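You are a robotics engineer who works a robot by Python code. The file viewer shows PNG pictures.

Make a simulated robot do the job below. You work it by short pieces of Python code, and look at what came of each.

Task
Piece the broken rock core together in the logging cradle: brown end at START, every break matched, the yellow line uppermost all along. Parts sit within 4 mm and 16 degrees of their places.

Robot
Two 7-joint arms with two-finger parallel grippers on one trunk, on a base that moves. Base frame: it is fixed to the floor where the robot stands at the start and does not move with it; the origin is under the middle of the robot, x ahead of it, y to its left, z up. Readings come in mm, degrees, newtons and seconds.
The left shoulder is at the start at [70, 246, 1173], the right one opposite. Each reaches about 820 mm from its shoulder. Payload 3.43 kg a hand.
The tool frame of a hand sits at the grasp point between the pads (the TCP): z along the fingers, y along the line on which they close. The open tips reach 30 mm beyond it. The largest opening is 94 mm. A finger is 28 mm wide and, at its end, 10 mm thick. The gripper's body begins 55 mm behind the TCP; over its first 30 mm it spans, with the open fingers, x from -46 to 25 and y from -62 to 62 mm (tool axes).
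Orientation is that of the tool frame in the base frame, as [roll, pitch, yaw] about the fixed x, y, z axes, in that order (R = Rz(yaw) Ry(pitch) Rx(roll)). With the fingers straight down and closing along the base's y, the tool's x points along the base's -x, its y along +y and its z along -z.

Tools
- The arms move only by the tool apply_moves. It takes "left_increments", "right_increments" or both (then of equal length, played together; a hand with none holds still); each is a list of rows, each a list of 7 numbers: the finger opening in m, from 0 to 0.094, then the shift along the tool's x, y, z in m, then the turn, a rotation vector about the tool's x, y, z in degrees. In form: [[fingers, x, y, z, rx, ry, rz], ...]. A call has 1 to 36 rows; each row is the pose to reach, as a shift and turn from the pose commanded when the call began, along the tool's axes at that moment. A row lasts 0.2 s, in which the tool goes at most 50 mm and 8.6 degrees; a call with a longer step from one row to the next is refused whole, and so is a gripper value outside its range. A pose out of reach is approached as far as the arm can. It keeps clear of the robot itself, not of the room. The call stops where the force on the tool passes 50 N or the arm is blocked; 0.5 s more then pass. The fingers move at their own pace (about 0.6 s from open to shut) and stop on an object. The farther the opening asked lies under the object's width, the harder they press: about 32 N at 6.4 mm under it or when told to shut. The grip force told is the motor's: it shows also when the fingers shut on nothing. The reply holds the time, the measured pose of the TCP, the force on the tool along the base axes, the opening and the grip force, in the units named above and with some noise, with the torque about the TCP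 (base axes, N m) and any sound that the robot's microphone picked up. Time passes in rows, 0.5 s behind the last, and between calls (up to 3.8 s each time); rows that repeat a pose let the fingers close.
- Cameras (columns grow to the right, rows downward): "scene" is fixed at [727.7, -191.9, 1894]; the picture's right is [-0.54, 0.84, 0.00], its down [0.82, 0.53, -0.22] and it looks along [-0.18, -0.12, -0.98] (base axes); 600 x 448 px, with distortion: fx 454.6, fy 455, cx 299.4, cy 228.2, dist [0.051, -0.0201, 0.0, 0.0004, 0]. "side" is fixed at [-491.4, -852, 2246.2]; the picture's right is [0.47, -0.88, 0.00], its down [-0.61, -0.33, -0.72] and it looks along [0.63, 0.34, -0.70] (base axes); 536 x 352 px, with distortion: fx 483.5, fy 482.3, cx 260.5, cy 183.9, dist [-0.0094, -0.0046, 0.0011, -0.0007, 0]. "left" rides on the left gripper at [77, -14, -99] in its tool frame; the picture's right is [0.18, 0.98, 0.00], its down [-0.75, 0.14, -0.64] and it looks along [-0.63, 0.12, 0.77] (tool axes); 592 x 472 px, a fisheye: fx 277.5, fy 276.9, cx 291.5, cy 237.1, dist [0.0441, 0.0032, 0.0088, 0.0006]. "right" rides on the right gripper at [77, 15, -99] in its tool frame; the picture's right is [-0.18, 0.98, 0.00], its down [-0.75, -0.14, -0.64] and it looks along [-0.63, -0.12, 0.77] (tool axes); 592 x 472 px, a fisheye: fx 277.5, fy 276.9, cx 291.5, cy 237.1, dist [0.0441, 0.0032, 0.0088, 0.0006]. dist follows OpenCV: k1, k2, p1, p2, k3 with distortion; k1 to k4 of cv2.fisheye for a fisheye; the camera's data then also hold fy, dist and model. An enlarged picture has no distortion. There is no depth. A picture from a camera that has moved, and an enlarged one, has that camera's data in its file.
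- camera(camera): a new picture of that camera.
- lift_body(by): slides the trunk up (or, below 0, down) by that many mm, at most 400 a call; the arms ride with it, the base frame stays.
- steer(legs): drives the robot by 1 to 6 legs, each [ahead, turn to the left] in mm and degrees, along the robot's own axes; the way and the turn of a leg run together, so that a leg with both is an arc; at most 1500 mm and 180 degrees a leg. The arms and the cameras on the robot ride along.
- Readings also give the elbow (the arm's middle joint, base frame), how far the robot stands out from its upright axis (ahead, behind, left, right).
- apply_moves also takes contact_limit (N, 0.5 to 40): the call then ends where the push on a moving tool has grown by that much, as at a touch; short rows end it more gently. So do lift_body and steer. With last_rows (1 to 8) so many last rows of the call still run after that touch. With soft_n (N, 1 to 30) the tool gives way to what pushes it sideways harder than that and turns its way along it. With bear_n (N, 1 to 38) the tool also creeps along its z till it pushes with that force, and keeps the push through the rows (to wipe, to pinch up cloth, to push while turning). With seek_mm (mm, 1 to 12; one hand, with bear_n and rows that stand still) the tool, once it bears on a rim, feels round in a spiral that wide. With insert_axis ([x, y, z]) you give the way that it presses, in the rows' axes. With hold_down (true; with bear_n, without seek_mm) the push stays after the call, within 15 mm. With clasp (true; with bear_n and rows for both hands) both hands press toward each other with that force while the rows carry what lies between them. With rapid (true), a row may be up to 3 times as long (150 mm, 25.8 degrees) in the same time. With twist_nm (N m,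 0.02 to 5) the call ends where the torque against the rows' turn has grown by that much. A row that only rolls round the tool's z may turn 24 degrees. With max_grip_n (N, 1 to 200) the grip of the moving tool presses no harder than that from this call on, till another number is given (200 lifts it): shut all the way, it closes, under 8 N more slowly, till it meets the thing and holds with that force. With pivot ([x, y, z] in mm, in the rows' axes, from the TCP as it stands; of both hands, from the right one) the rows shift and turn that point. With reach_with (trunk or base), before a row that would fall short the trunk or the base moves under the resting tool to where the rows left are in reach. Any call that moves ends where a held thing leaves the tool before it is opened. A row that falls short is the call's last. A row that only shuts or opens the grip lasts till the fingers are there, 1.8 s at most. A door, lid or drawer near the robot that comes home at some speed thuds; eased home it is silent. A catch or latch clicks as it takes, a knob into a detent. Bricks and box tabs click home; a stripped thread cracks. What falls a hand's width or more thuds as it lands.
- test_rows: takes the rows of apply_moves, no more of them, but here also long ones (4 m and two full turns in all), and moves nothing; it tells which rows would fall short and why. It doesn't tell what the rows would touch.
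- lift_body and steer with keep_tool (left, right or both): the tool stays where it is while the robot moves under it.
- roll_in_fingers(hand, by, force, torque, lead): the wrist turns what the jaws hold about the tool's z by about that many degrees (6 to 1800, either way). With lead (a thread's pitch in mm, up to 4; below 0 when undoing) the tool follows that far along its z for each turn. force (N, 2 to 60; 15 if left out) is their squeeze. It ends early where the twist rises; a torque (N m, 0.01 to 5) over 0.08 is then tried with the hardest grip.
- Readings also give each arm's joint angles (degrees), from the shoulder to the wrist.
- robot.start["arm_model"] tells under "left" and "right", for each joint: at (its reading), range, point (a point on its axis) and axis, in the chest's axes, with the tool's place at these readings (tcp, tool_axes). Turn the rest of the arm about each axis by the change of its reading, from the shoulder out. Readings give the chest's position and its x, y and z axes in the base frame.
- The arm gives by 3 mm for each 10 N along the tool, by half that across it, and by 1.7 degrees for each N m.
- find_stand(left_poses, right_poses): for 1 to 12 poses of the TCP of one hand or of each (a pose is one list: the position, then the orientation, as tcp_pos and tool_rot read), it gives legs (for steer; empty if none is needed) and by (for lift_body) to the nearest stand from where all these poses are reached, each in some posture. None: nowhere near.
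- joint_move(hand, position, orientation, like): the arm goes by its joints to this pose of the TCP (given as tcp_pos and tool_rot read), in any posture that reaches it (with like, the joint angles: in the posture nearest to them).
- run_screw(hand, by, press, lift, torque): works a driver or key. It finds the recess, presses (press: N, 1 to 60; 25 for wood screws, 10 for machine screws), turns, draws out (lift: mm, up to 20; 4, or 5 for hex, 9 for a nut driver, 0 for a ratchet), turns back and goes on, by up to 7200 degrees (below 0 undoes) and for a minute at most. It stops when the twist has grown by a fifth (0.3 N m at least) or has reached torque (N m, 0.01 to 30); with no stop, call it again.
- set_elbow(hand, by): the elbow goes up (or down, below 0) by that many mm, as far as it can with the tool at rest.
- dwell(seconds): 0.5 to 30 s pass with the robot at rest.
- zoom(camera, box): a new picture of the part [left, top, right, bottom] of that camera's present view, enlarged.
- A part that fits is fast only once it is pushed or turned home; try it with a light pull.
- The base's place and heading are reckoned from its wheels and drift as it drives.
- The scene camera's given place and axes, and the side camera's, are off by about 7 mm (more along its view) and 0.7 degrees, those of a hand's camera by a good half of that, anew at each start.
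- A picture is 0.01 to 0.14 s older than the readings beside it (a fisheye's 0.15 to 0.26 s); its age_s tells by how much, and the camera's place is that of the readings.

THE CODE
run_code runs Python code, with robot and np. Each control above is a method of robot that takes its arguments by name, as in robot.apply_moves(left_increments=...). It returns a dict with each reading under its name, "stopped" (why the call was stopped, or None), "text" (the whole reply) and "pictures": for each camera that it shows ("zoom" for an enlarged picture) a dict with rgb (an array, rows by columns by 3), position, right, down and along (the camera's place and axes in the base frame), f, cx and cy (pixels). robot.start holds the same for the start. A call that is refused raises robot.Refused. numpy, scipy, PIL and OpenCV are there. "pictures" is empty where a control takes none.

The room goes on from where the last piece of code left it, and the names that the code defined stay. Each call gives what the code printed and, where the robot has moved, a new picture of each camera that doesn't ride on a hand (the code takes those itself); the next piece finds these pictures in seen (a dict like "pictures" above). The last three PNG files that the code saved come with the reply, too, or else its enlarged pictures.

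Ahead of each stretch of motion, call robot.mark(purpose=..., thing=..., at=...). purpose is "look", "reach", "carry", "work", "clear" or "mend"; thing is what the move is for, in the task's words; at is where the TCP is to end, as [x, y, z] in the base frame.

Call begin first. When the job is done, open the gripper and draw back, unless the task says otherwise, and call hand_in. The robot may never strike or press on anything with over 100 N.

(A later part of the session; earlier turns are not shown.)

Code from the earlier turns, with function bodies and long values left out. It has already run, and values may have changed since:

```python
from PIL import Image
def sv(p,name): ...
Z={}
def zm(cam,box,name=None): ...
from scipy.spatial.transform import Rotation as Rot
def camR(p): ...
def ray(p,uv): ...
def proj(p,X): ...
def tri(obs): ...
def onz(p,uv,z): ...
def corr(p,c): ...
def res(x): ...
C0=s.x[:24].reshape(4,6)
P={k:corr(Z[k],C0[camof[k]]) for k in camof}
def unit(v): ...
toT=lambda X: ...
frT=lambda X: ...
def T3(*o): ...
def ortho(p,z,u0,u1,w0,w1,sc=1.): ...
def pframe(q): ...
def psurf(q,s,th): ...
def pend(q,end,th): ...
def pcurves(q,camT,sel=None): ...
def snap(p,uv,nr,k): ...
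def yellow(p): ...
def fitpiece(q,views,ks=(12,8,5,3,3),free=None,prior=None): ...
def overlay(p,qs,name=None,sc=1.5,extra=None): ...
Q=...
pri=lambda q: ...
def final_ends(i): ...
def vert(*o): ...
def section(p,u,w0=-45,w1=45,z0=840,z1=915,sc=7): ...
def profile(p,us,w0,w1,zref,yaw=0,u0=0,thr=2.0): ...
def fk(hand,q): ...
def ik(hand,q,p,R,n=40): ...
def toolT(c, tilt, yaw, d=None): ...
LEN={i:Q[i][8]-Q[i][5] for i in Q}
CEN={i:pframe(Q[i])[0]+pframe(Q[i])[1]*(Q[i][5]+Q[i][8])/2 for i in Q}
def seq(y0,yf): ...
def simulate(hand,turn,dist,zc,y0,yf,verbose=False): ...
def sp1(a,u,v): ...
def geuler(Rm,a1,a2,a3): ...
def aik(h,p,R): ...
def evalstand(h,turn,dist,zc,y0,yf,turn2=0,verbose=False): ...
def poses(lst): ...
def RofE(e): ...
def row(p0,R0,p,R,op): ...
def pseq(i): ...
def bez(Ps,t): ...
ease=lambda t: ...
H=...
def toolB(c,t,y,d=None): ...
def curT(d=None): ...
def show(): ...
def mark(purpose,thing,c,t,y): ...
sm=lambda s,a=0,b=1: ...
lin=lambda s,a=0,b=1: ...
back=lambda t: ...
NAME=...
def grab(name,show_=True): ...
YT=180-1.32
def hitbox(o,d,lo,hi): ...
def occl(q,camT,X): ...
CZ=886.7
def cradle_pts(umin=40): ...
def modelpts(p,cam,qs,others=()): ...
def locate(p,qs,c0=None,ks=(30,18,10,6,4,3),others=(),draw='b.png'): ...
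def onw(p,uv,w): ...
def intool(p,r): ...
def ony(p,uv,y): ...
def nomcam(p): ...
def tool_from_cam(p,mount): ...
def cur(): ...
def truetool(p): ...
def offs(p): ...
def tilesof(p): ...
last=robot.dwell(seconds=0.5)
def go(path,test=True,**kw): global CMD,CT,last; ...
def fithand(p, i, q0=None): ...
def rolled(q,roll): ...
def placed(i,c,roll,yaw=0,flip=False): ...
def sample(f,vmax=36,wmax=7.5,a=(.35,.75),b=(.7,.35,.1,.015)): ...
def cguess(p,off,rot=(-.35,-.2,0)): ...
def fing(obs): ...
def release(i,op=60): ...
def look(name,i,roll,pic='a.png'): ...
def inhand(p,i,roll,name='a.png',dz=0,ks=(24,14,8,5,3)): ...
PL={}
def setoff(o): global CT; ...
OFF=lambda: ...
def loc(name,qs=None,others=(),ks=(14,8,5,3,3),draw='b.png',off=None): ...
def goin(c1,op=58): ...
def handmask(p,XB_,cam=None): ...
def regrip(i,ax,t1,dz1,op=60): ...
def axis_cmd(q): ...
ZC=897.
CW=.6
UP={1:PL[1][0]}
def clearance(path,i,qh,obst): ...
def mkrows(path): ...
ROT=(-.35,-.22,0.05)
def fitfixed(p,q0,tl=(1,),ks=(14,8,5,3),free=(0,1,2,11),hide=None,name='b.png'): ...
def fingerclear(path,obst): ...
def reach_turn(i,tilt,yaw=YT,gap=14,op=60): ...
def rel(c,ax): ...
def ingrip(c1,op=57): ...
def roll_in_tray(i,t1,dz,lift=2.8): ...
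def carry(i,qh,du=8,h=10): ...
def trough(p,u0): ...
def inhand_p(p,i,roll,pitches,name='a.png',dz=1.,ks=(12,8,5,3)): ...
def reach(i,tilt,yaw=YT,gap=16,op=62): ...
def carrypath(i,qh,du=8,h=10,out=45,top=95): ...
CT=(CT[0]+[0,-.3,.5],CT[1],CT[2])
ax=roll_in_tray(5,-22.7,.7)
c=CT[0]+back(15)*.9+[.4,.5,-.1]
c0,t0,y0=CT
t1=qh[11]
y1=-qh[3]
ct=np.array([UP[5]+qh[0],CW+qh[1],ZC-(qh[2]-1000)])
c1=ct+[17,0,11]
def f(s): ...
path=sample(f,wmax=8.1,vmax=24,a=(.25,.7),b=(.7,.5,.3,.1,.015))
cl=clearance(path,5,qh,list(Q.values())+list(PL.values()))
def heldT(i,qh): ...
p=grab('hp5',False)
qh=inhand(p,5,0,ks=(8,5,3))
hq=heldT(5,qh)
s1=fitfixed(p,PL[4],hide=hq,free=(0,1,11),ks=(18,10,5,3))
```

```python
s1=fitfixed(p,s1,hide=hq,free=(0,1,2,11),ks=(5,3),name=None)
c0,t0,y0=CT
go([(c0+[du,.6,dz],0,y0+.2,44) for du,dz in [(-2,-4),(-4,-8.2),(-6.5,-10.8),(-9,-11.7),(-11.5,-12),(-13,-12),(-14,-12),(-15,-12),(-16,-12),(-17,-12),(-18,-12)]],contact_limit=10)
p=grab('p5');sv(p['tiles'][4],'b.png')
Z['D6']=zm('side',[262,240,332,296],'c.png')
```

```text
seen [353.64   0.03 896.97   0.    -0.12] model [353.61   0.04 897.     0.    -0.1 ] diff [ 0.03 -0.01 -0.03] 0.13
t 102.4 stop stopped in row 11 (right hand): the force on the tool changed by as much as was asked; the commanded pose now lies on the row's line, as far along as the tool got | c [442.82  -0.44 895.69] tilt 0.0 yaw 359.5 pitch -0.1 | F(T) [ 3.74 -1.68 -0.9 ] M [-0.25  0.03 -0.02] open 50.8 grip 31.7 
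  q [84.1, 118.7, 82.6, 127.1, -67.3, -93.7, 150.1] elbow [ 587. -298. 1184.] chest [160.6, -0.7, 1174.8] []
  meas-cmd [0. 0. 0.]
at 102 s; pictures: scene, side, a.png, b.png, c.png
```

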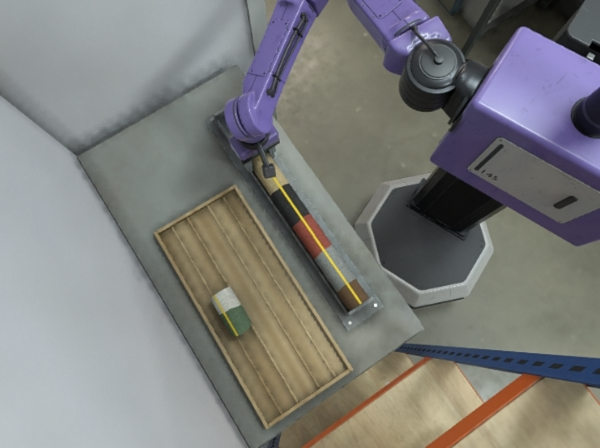

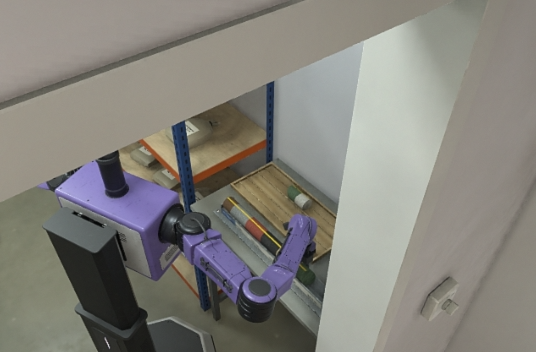

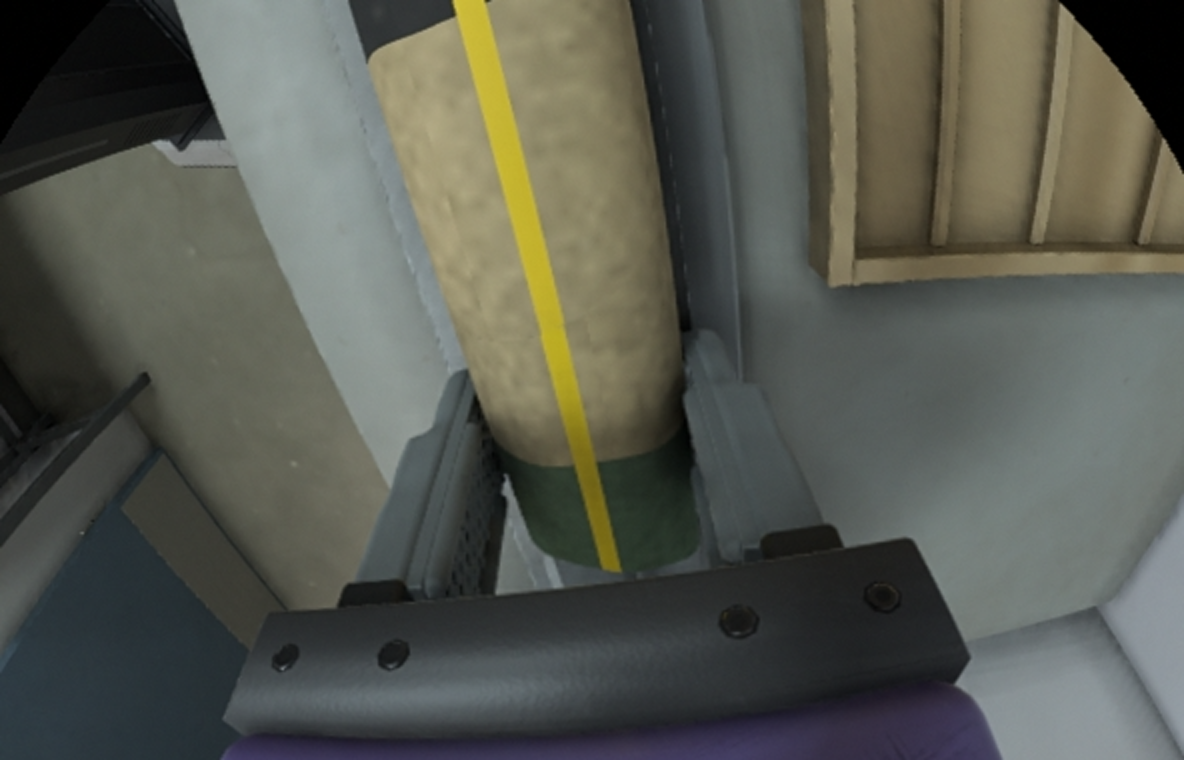

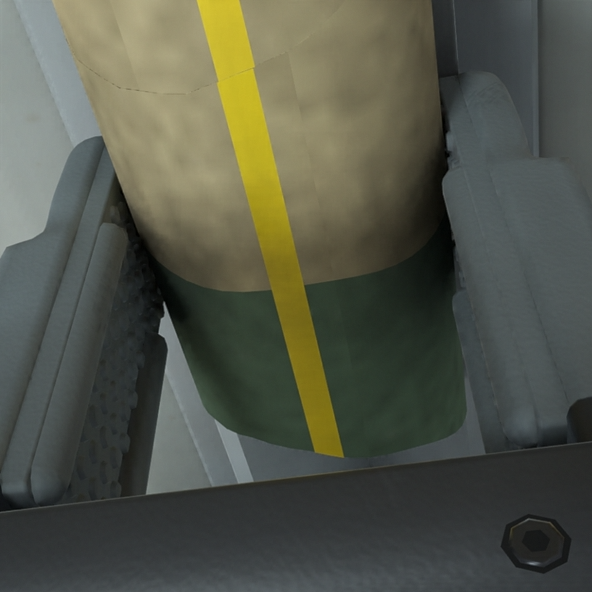

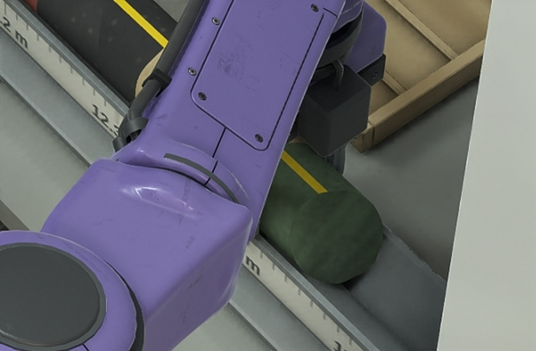

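```python
CT=(CT[0],CT[1],(CT[2]+180)%360-180);PL[5]=placed(5,[UP[5],CW,ZC],0,0,True)
release(5,62)
setoff([3.0,-3.3,8.8])
path=reach_turn(6,9,gap=16,op=62);cl=fingerclear(path,list(Q.values())+list(PL.values()));print(len(path),cl,path[0],path[-1])
assert min(cl)>=4
mark('reach',NAME[6],CEN[6],9,YT);go(path);c=loc('h6',others=list(PL.values()));rel(c,CEN[6])
Z['S7']=zm('scene',[195,98,320,200]);P['S7']=corr(Z['S7'],C0[0]);overlay(P['S7'],list(PL.values())+[placed(6,[UP[6],CW,ZC],0)],'a.png',sc=2);
```

```text
t 104.0 stop None | c [439.99   1.64 893.44] tilt -0.0 yaw 359.5 pitch -0.0 | F(T) [-1.1  0.3  0.8] M [ 0.05 -0.01 -0.04] open 61.7 grip 0.0 
  q [84.1, 118.5, 82.3, 126.9, -67.7, -93.3, 150.0] elbow [ 588. -297. 1179.] chest [161.0, -0.2, 1174.9] []
  meas-cmd [-2.83  2.08 -2.25]
29 [5, 7, 10, 12, 16, 21, 26, 31, 39, 49, 61, 76, 92, 89, 75, 61, 49, 38, 32, 29, 25, 21, 18, 16, 15, 11, 7, 6, 6] (array([440.66,   0.41, 902.71]), np.float64(0.021964125165414246), np.float64(-0.46786980782485443), 62) (array([184.45, 244.17, 890.8 ]), np.float64(9.0), np.float64(178.68), 62)
t 110.0 stop None | c [185.1  247.25 890.08] tilt 8.8 yaw 178.8 pitch 0.1 | F(T) [0.5 0.1 0.3] M [ 0.01 -0.03  0.03] open 61.7 grip 0.0 
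  q [75.6, 39.5, 106.0, 53.3, -57.9, -118.1, -13.7] elbow [ 356.  -17. 1125.] chest [160.0, 0.1, 1173.6] []
  meas-cmd [ 0.65  3.08 -0.72]
n 148 med 0.49 c [-1.1  -1.38  3.94 -0.34 -1.02 -0.67] shift T [-1.22  0.77 -4.07] rot T [ 1.26  0.06 -0.15]
offs [ 2.63 -1.63  7.77] true c [185.48 245.5  891.12]
piece rel. hand du,dw,dz [ -1.03  -1.31 -16.52]
at 110 s; pictures: scene, side, b.png, a.png
```

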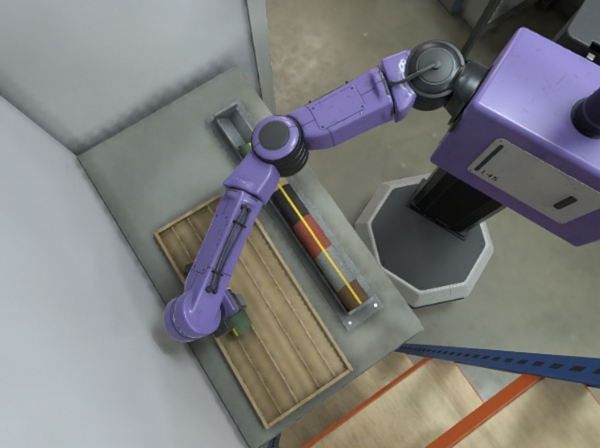

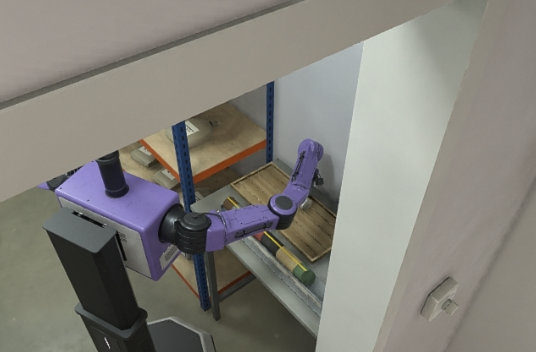

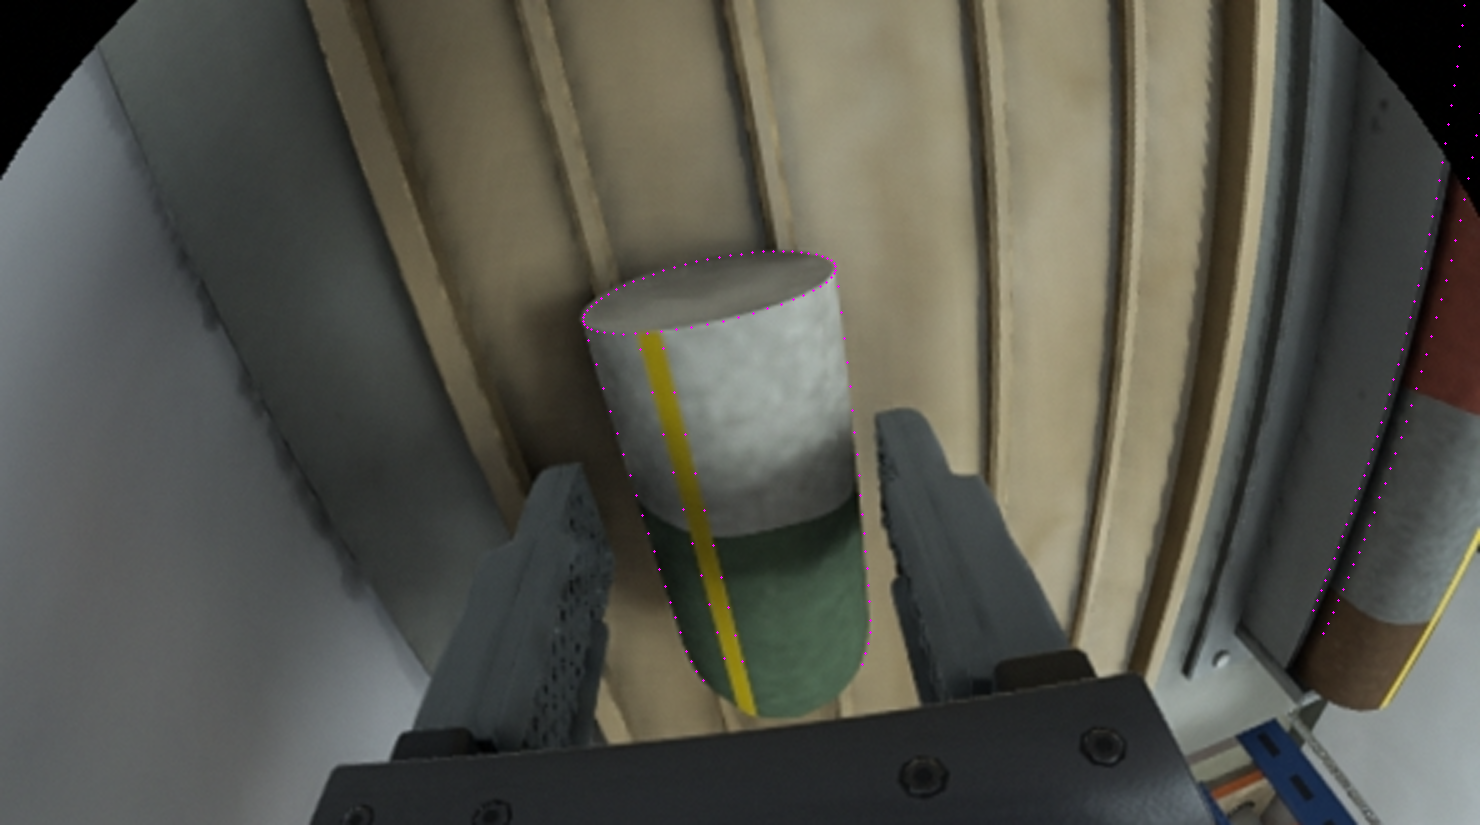

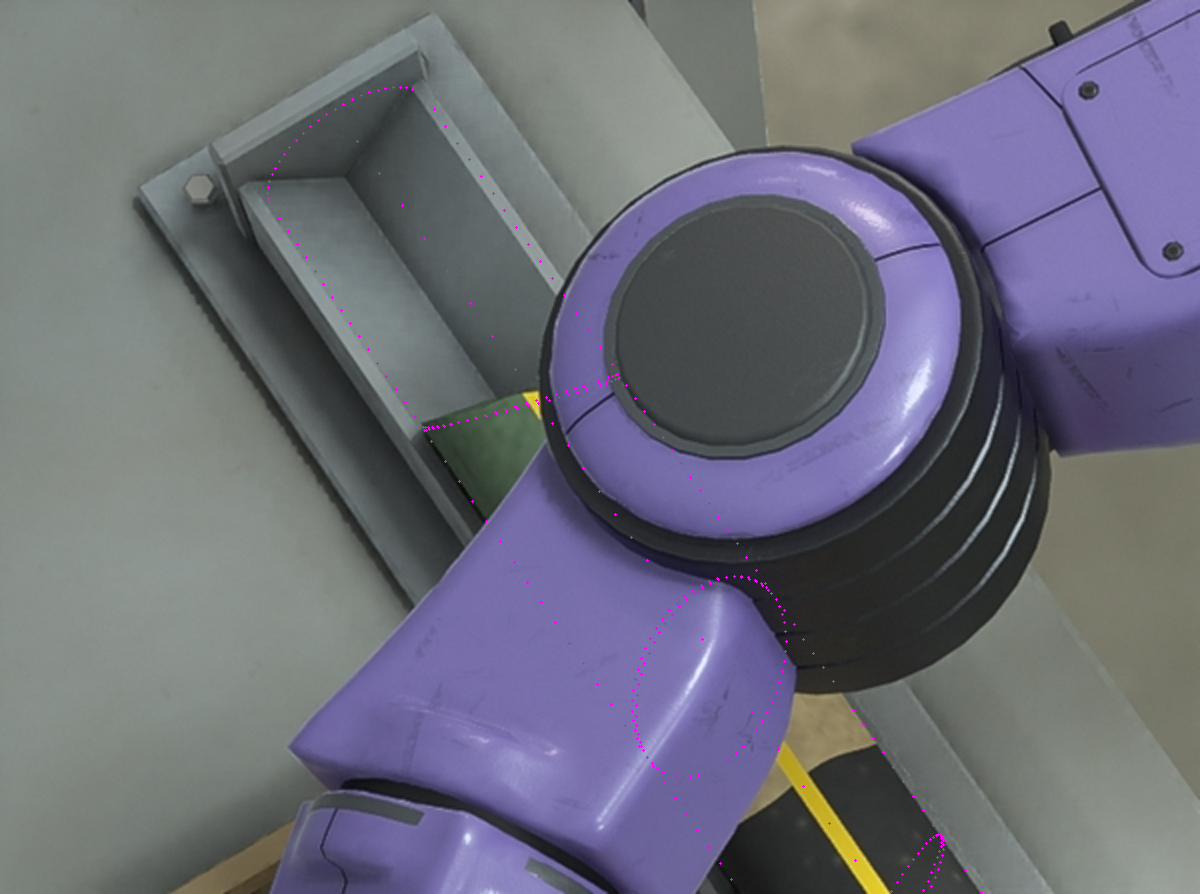

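```python
c1=CT[0]+Rot.from_euler('x',-9,degrees=True).apply([-1.0,-1.7,-16.3])
ingrip(c1,op=59)
p=grab('g6',False);DZ=[0];q=inhand(p,6,21,'b.png',ks=(12,8,5,3))
if abs(q[2]-1000)<2 and abs(q[11]-21)<3:
    ax=roll_in_tray(6,-q[11]-.3,q[2]-1000)
    if last['right_contact_force'][2]>-3.5 and last['right_opening']>49:
        regrip(6,ax,0,1.0)
        p=grab('g6c',False);DZ=[1];q=inhand(p,6,0,ks=(14,8,5,3))
```

```text
t 111.7 stop None | c [183.66 240.73 873.97] tilt 9.0 yaw 178.8 pitch 0.0 | F(T) [ 0.33  0.25 -0.1 ] M [-0.04  0.03  0.03] open 50.8 grip 31.9 
  q [72.6, 39.4, 108.2, 54.1, -60.6, -116.6, -14.1] elbow [ 356.  -19. 1113.] chest [160.2, -0.3, 1174.8] []
  meas-cmd [ 0.21  0.79 -1.  ]
in hand: du 0.4 dw 0.5 dz 1.6 yaw 0.1 roll 21.3 res 0.07
t 113.6 stop None | c [183.12 241.66 873.7 ] tilt -21.5 yaw 178.6 pitch -0.0 | F(T) [ 0.45 -0.03  1.8 ] M [-0.08 -0.16  0.04] open 50.7 grip 31.6 
  q [65.6, 57.3, 106.7, 91.4, -95.2, -88.6, -4.2] elbow [ 445.  -53. 1110.] chest [159.2, 1.5, 1174.4] []
  meas-cmd [-0.33  0.86 -0.97]
t 115.4 stop None | c [182.47 240.98 874.84] tilt -0.0 yaw 178.5 pitch 0.0 | F(T) [-0.02  0.32  0.2 ] M [ 0.03  0.01 -0.05] open 56.9 grip 0.1 
  q [70.3, 46.0, 108.5, 68.0, -69.8, -107.5, -11.6] elbow [ 390.  -30. 1109.] chest [159.3, 1.5, 1174.8] []
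  meas-cmd [-0.98  0.78 -0.75]
in hand: du 1.9 dw 0.1 dz 1.2 yaw 0.4 roll 0.5 res 0.06
at 115 s; pictures: scene, side, b.png, a.png
```

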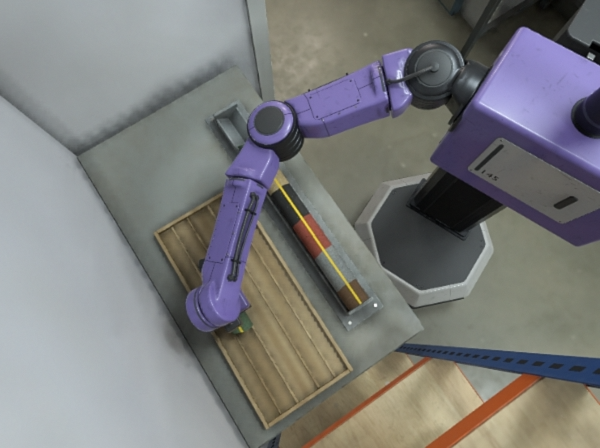

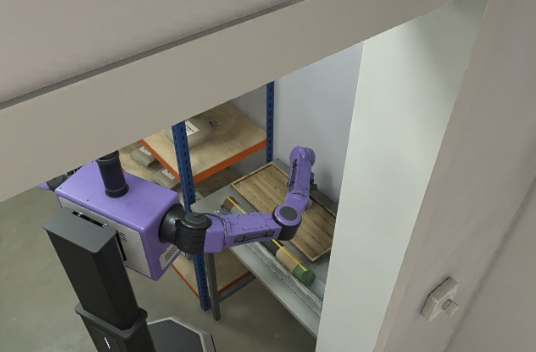

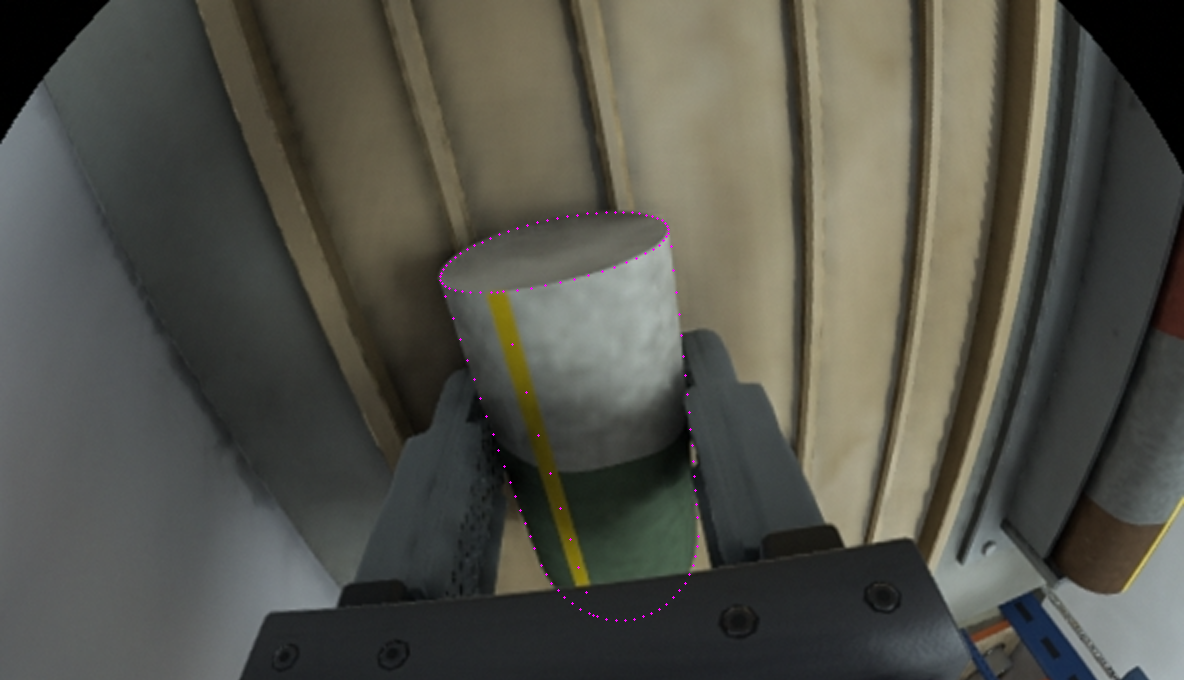

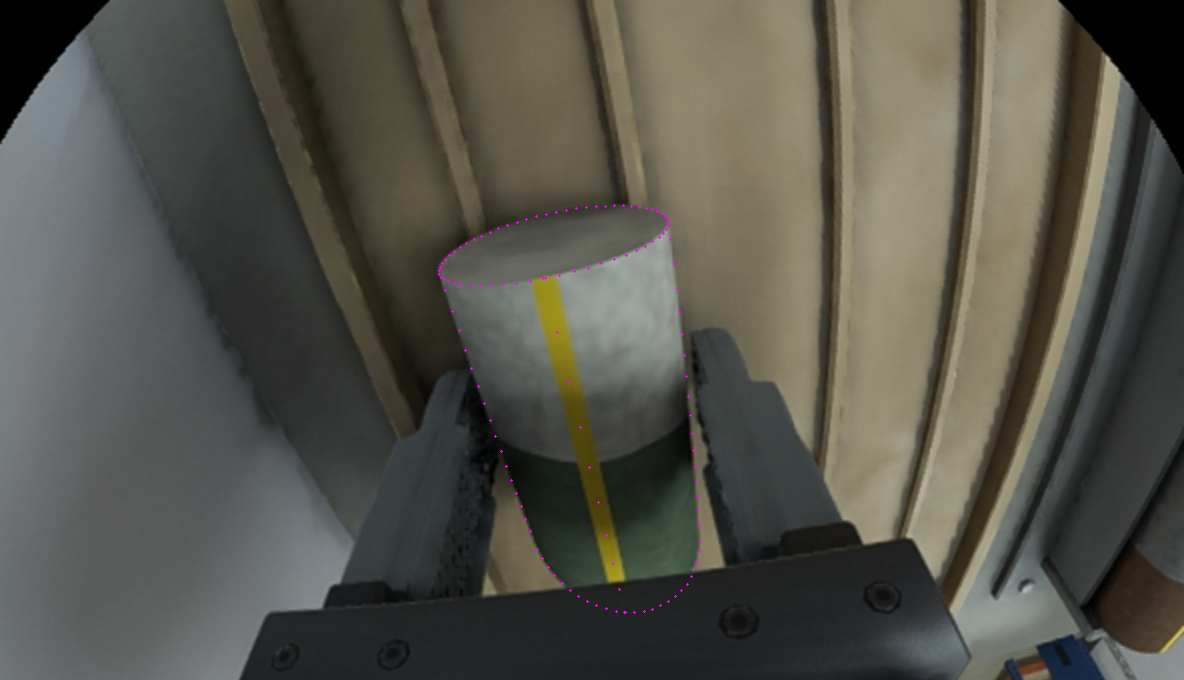

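```python
c=CT[0]+[.8,-.3,0];go([(c,0.3,YT+.1,44),(c,0.3,YT+.1,44)])
p=grab('g6d',False);DZ=[1.2];qh=inhand(p,6,0,None,ks=(8,5,3))
del Q[6];setoff([3.0,-3.0,5.8]);UP[6]+=.5
path,tg=carrypath(6,qh,du=4,h=38,out=22,top=105)
mark('carry',NAME[6],*tg);go(path)
p=grab('hp6',False);qh=inhand(p,6,0,ks=(8,5,3));print(heldT(6,qh))
Z['D6']=zm('side',[272,250,342,306],'b.png');sv(p['tiles'][1],'c.png')
```

```text
t 115.9 stop None | c [183.25 240.58 874.77] tilt 0.3 yaw 178.6 pitch 0.2 | F(T) [-0.2  1.   0.6] M [ 0.06 -0.06  0.02] open 50.6 grip 21.1 
  q [70.3, 46.1, 108.5, 67.8, -69.3, -107.7, -11.8] elbow [ 390.  -27. 1110.] chest [159.7, 1.7, 1174.8] []
  meas-cmd [-1.    0.68 -0.83]
in hand: du 1.3 dw 0.7 dz 1.4 yaw 0.4 roll -0.7 res 0.19
22 [178, 174, 165, 152, 140, 127, 116, 104, 93, 83, 74, 66, 58, 48, 38, 29, 29, 30, 25, 21, 20, 20]
[[452.0, 63.0, 986.0], [478.0, 46.0, 984.0], [500.0, 31.0, 980.0], [517.0, 19.0, 974.0], [529.0, 9.0, 965.0], [536.0, 2.0, 953.0], [535.0, 0.0, 942.0], [534.0, -0.0, 936.0], [533.0, -0.0, 934.0], [533.0, -0.0, 934.0]]
t 120.8 stop None | c [533.54  -0.75 930.28] tilt 0.9 yaw 179.6 pitch -0.1 | F(T) [-0.2  1.  -4.1] M [-0.03  0.05 -0.01] open 50.5 grip 32.0 
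  q [79.0, 125.4, 91.4, 116.7, -58.0, -97.4, -46.0] elbow [ 584. -328. 1202.] chest [161.0, -0.5, 1175.8] []
  meas-cmd [ 0.65 -0.66 -3.32]
in hand: du 1.2 dw 0.5 dz 1.3 yaw 0.4 roll -0.3 res 0.04
[534.79  -0.21 931.61   0.    25.9  -43.75   0.31  -0.54  43.75  -0.01  -0.     0.58]
at 121 s; pictures: scene, side, a.png, b.png, c.png
```

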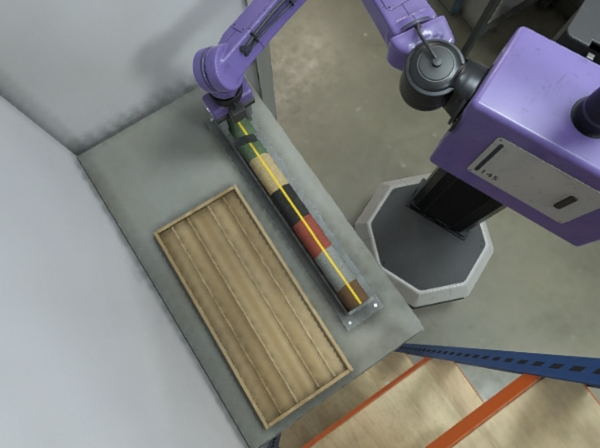

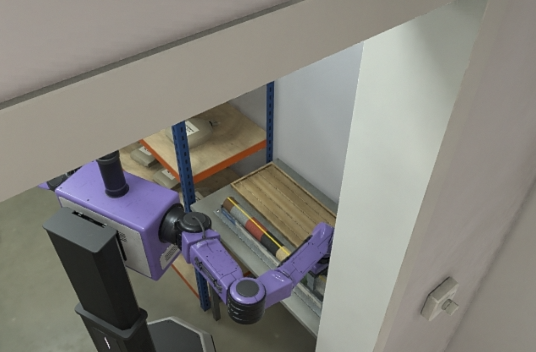

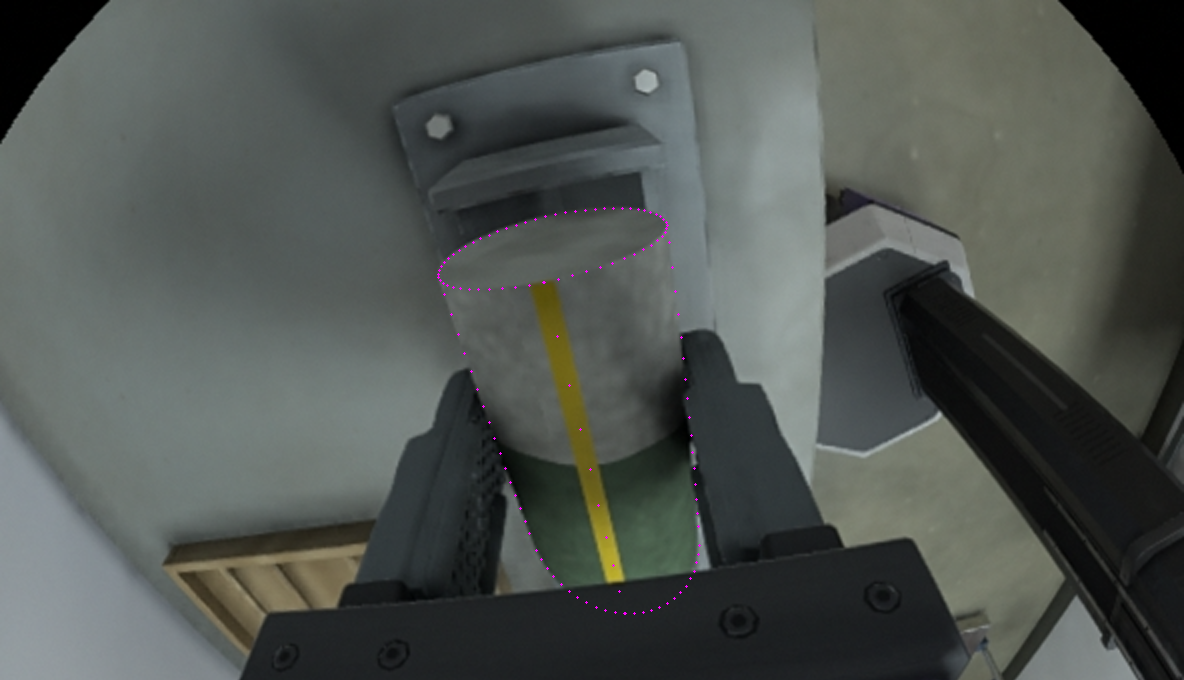

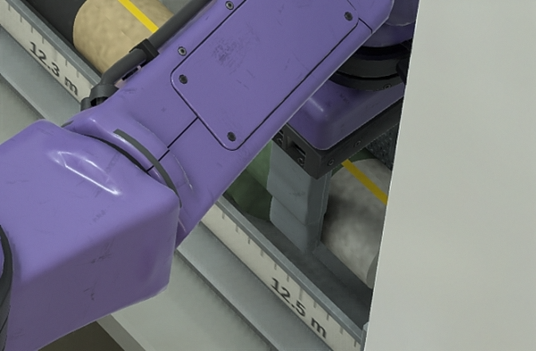

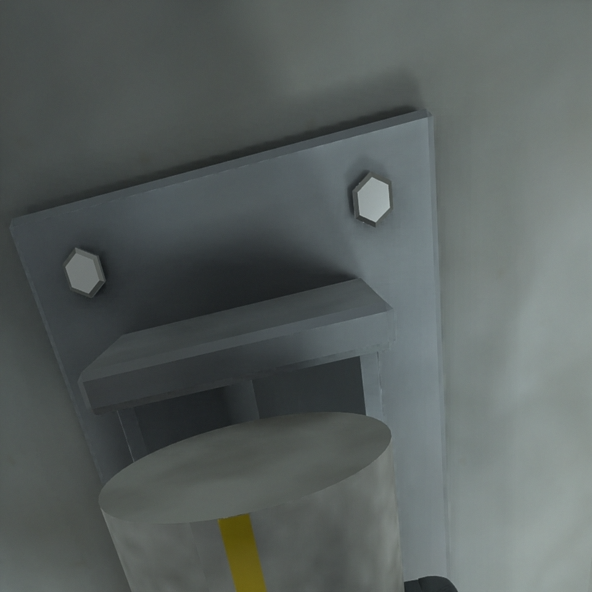

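```python
p=H['hp6'];t=corr(p['tiles'][1],cguess(p,OFF(),ROT))
for n,uv,z in [('bolt',(372,198),854.1),('bolt',(82,272),854.1),('plate inner',(96,413),901),('plate inner',(393,342),901),('rim in',(362,385),CZ),('rim in',(138,425),CZ)]: print(n,toT(onz(t,uv,z)))
print(toT(onz(P['S2'],(132,164),854.1)),toT(onz(P['R2'],(139,216),854.1)))
```

```text
bolt [607.48 -35.29 854.1 ]
bolt [607.44  35.46 854.1 ]
plate inner [585.41  30.43 901.  ]
plate inner [585.98 -31.76 901.  ]
rim in [576.62 -25.92 886.7 ]
rim in [578.62  25.93 886.7 ]
[609.96  35.65 854.1 ] [609.76 -35.01 854.1 ]
at 121 s; pictures: none, as the robot has not moved
```

```python
c0,t0,y0=CT
go([(c0+[du,.35,dz],.3,y0,44) for du,dz in [(-.3,-5),(-.6,-10),(-.9,-15),(-1.2,-20),(-1.4,-25),(-1.7,-29.5),(-2.1,-32.7),(-3,-34.3),(-4.2,-34.8),(-5.3,-35),(-6.3,-35),(-7.3,-35),(-8.3,-35),(-9.3,-35),(-10.3,-35),(-11.3,-35)]],contact_limit=10)
p=grab('p6',False);qh=inhand(p,6,0,ks=(8,5,3));print(heldT(6,qh))
Z['D6']=zm('side',[272,250,342,306],'b.png');Z['S7']=zm('scene',[205,105,305,180],'c.png')
```

```text
t 124.6 stop stopped in row 16 (right hand): the force on the tool changed by as much as was asked; the commanded pose now lies on the row's line, as far along as the tool got | c [528.44   1.36 897.37] tilt 0.4 yaw 179.6 pitch 0.1 | F(T) [ 2.83 -0.55 -3.4 ] M [0.   0.04 0.01] open 50.5 grip 32.0 
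  q [79.8, 123.9, 85.3, 116.7, -63.8, -90.7, -47.5] elbow [ 587. -320. 1196.] chest [160.7, -0.8, 1175.8] []
  meas-cmd [0. 0. 0.]
in hand: du 1.3 dw 0.5 dz 1.4 yaw 0.4 roll -0.3 res 0.07
[529.72   1.88 898.79  -0.06  25.9  -43.75   0.32  -0.54  43.75  -0.01  -0.     0.12]
at 125 s; pictures: scene, side, a.png, b.png, c.png
```

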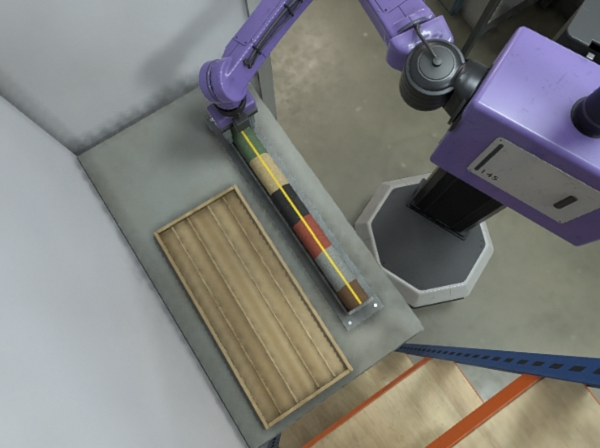

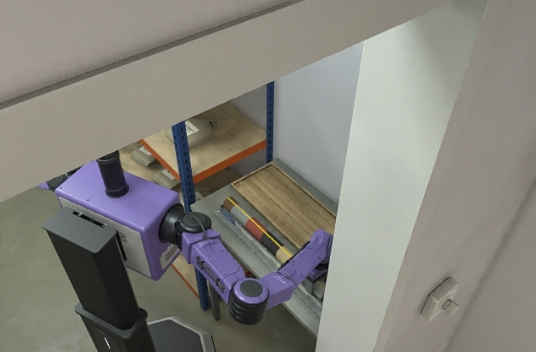

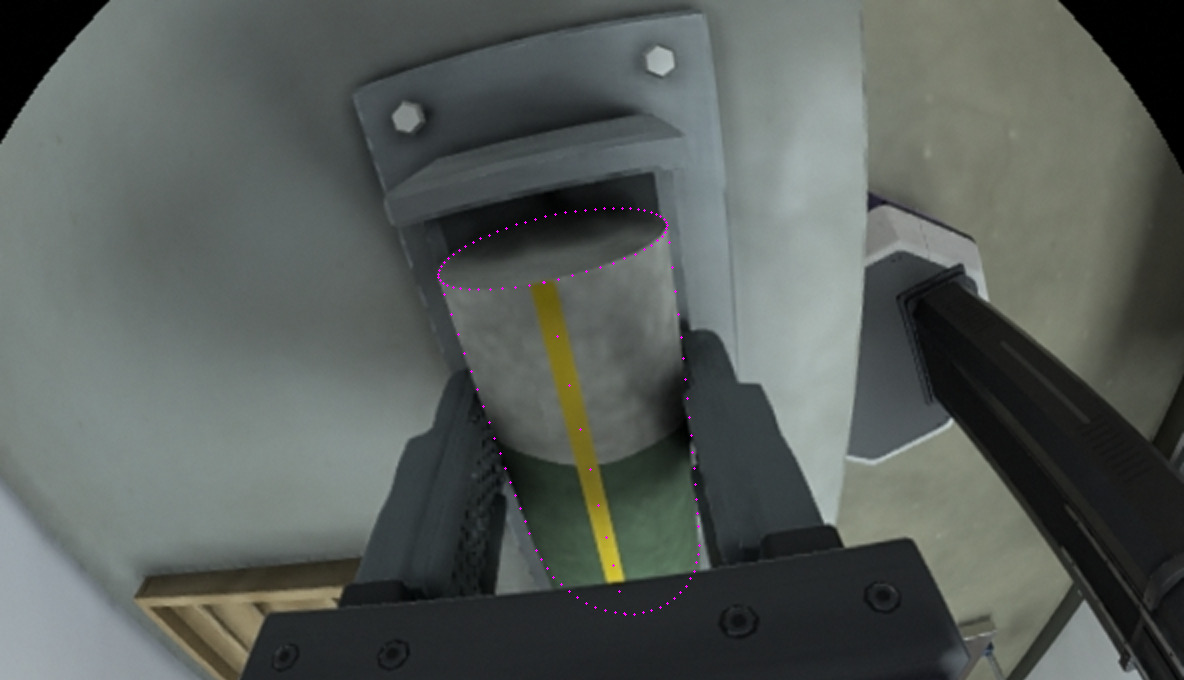

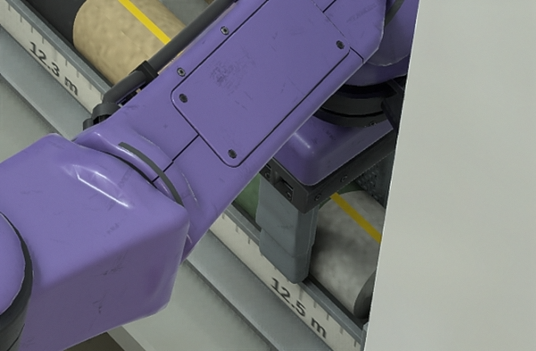

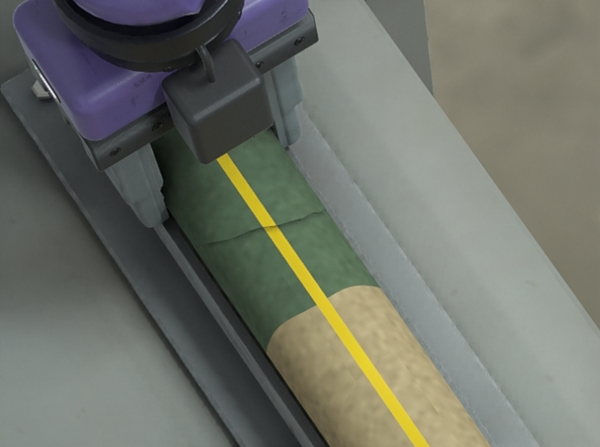

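```python
c0,t0,y0=CT;c=c0+[.3,-.3,-.8];c1=np.array([535,-25,1040.])
mark('clear',NAME[6],c1,0,y0)
go([(c,t0,y0,44),(c,t0,y0,64)]+sample(lambda s:(bez([c,c+[0,0,70],c+[0,0,110],c1],s),t0*(1-s),y0,64+16*lin(s,.1,.6)),vmax=32,a=(.25,.6),b=(.7,.35,.1)))
Z['E1']=zm('scene',[200,100,320,190]);Z['E2']=zm('scene',[245,165,365,255]);Z['E3']=zm('scene',[285,235,405,325])
Image.fromarray(np.hstack([Z[k]['rgb'] for k in('E1','E2','E3')]).astype(np.uint8)).save('a.png')
zm('side',[205,185,345,300],'b.png');zm('scene',[140,90,420,440],'c.png');
```

```text
t 127.2 stop None | c [ 531.86  -25.41 1038.02] tilt 0.1 yaw 179.6 pitch 0.1 | F(T) [0.51 0.32 0.4 ] M [-0.05  0.06  0.04] open 79.6 grip 0.2 
  q [75.3, 132.5, 110.3, 119.7, -39.2, -113.9, -40.0] elbow [ 575. -360. 1228.] chest [160.9, 0.3, 1175.0] []
  meas-cmd [-3.14 -0.41 -1.98]
at 127 s; pictures: scene, side, a.png, b.png, c.png
```

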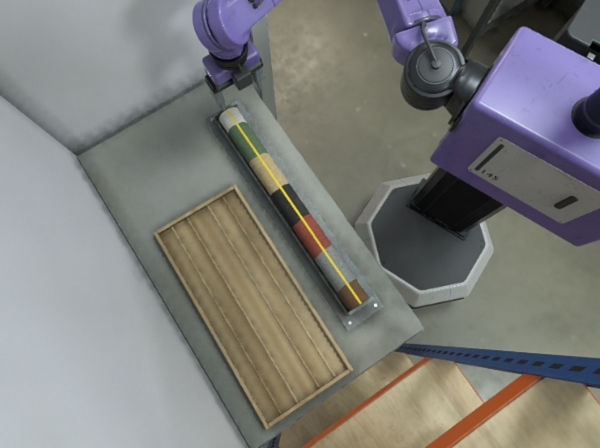

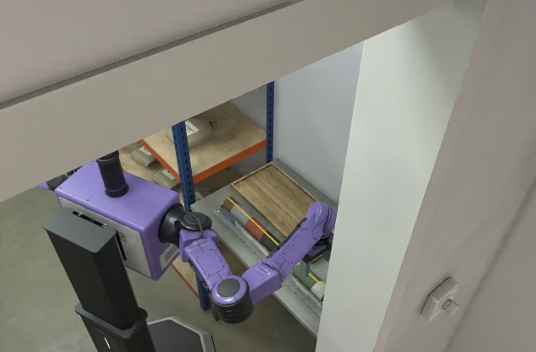

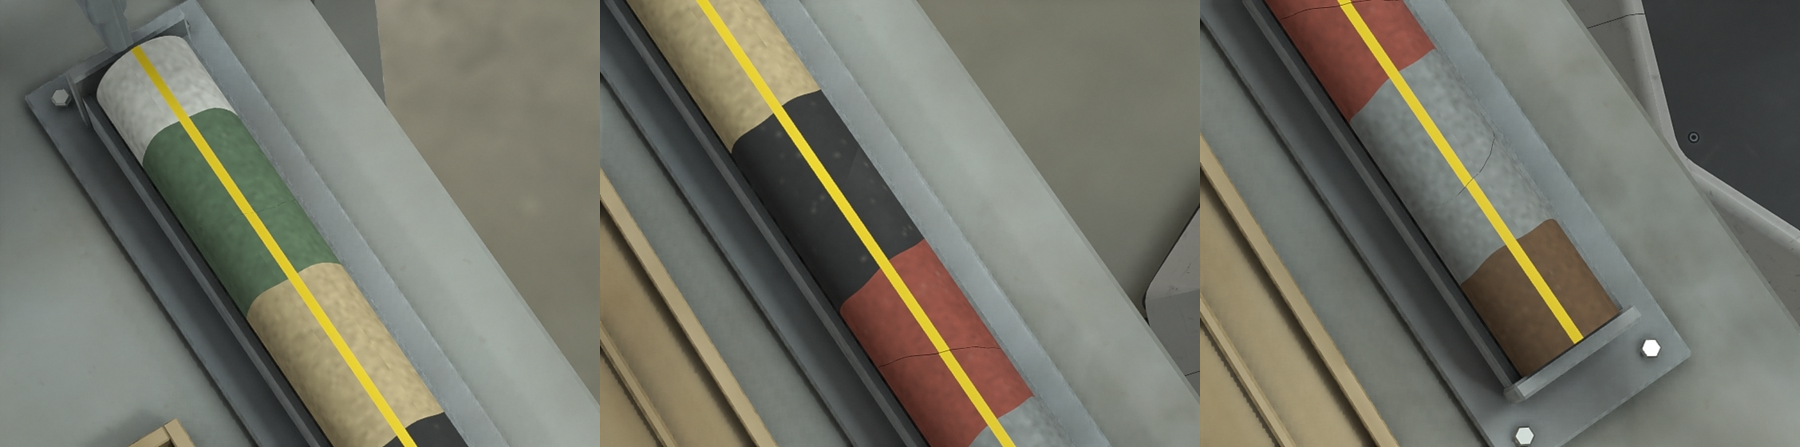

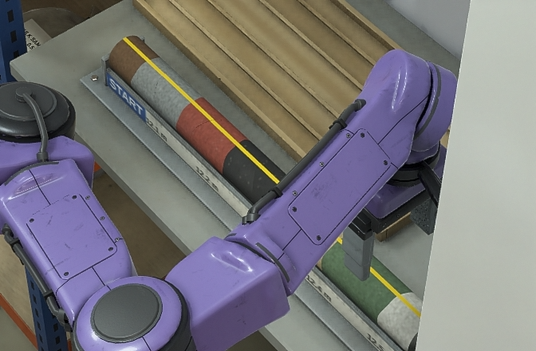

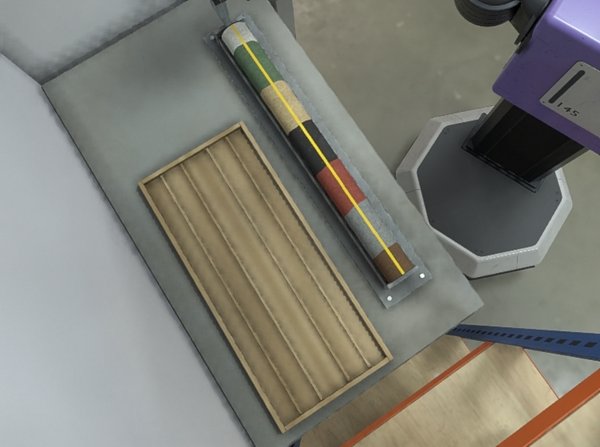

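```python
for k in('E1','E2','E3'): P[k]=corr(Z[k],C0[0])
q6,e=fitpiece(placed(6,[UP[6],CW,ZC],0),[P['E1']],ks=(6,4,3),free=[0,11]);q1,e=fitpiece(PL[1],[P['E3']],ks=(4,3),free=[0,11])
print('brown end',q1[0]+q1[5],'white end',q6[0]+q6[8],'length',q6[0]+q6[8]-q1[0]-q1[5],'sum of pieces',sum(LEN.values()))
pts=[]
for k in('E1','E2','E3'):
    yy,xx=np.nonzero(yellow(P[k]));pts+=[toT(onz(P[k],(x,y),ZC+25.8)) for x,y in zip(xx[::3],yy[::3])]
pts=np.array(pts)
for i in range(1,7):
    m=abs(pts[:,0]-UP[i])<25;print(i,'roll %.1f'%np.degrees((np.median(pts[m,1])-CW)/25.8))
zm('scene',[325,275,395,327],'a.png');zm('side',[212,190,252,218],'b.png');
```

```text
brown end 33.88581786806708 white end 576.1620673482021 length 542.276249480135 sum of pieces 538.9706230744124
1 roll -0.2
2 roll 0.6
3 roll -0.5
4 roll -0.6
5 roll -0.4
6 roll -0.2
at 127 s; pictures: a.png, b.png
```

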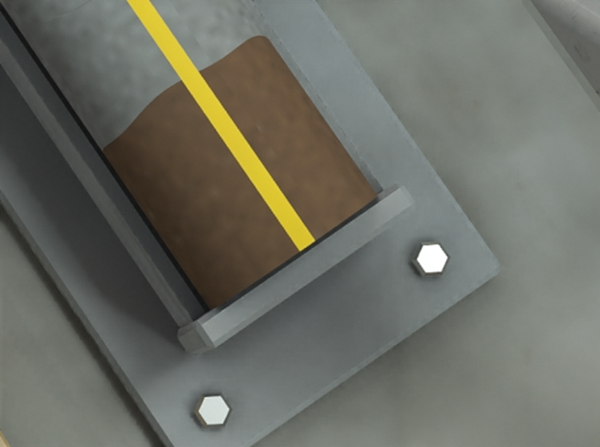

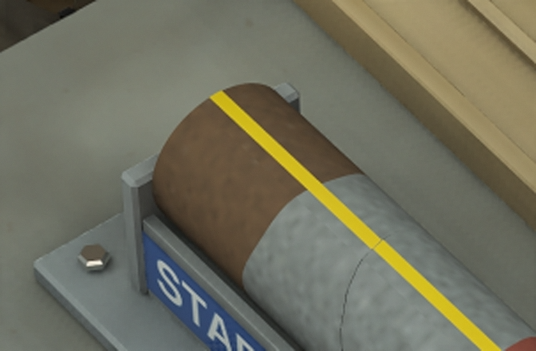

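```python
ims=[]
for i in range(1,6):
    X=psurf(PL[i],pend(PL[i],1,np.zeros(1)),np.zeros(1))[0];u,v=proj(P['sc'],frT(X))[0]
    z=zm('scene',[int(u-24),int(v-18),int(u+24),int(v+18)]);ims.append(np.clip(np.asarray(z['rgb']).astype(float)*(1.7 if i==3 else 1.1),0,255).astype(np.uint8))
print('px per mm',z['f']/1000)
ims.append(np.zeros_like(ims[0]));Image.fromarray(np.vstack([np.hstack(ims[:3]),np.hstack(ims[3:])])).save('a.png')
```

```text
px per mm 5.6676
at 127 s; pictures: a.png
```

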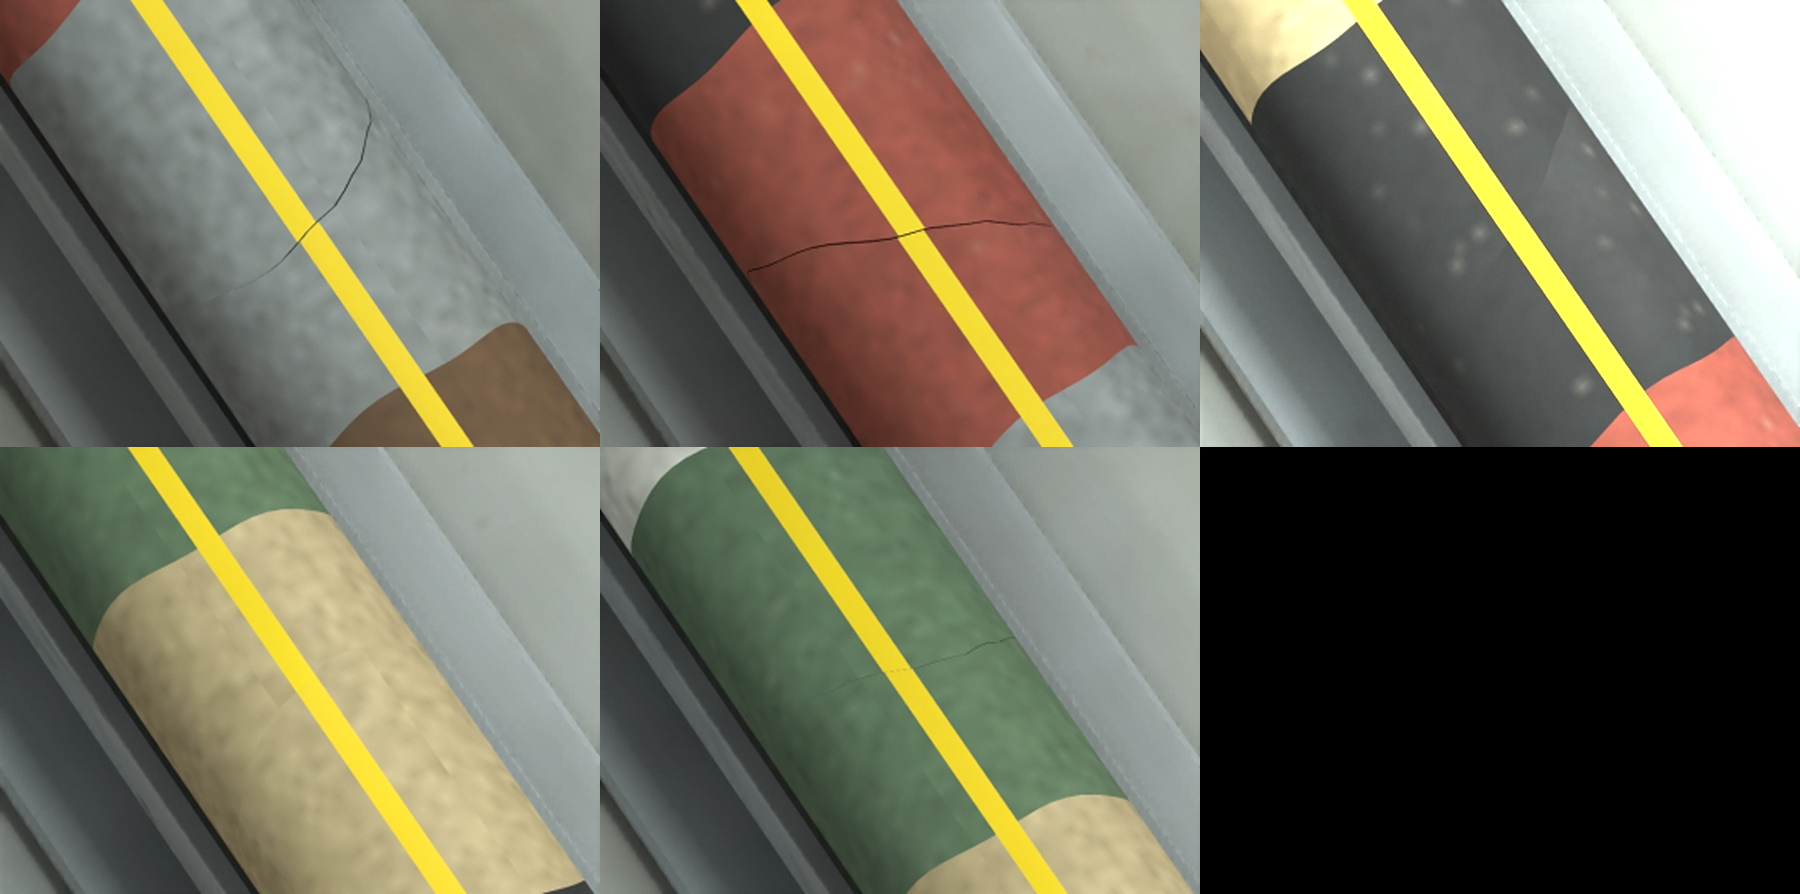

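Request:
hand_in()

```text
Handed in.
```

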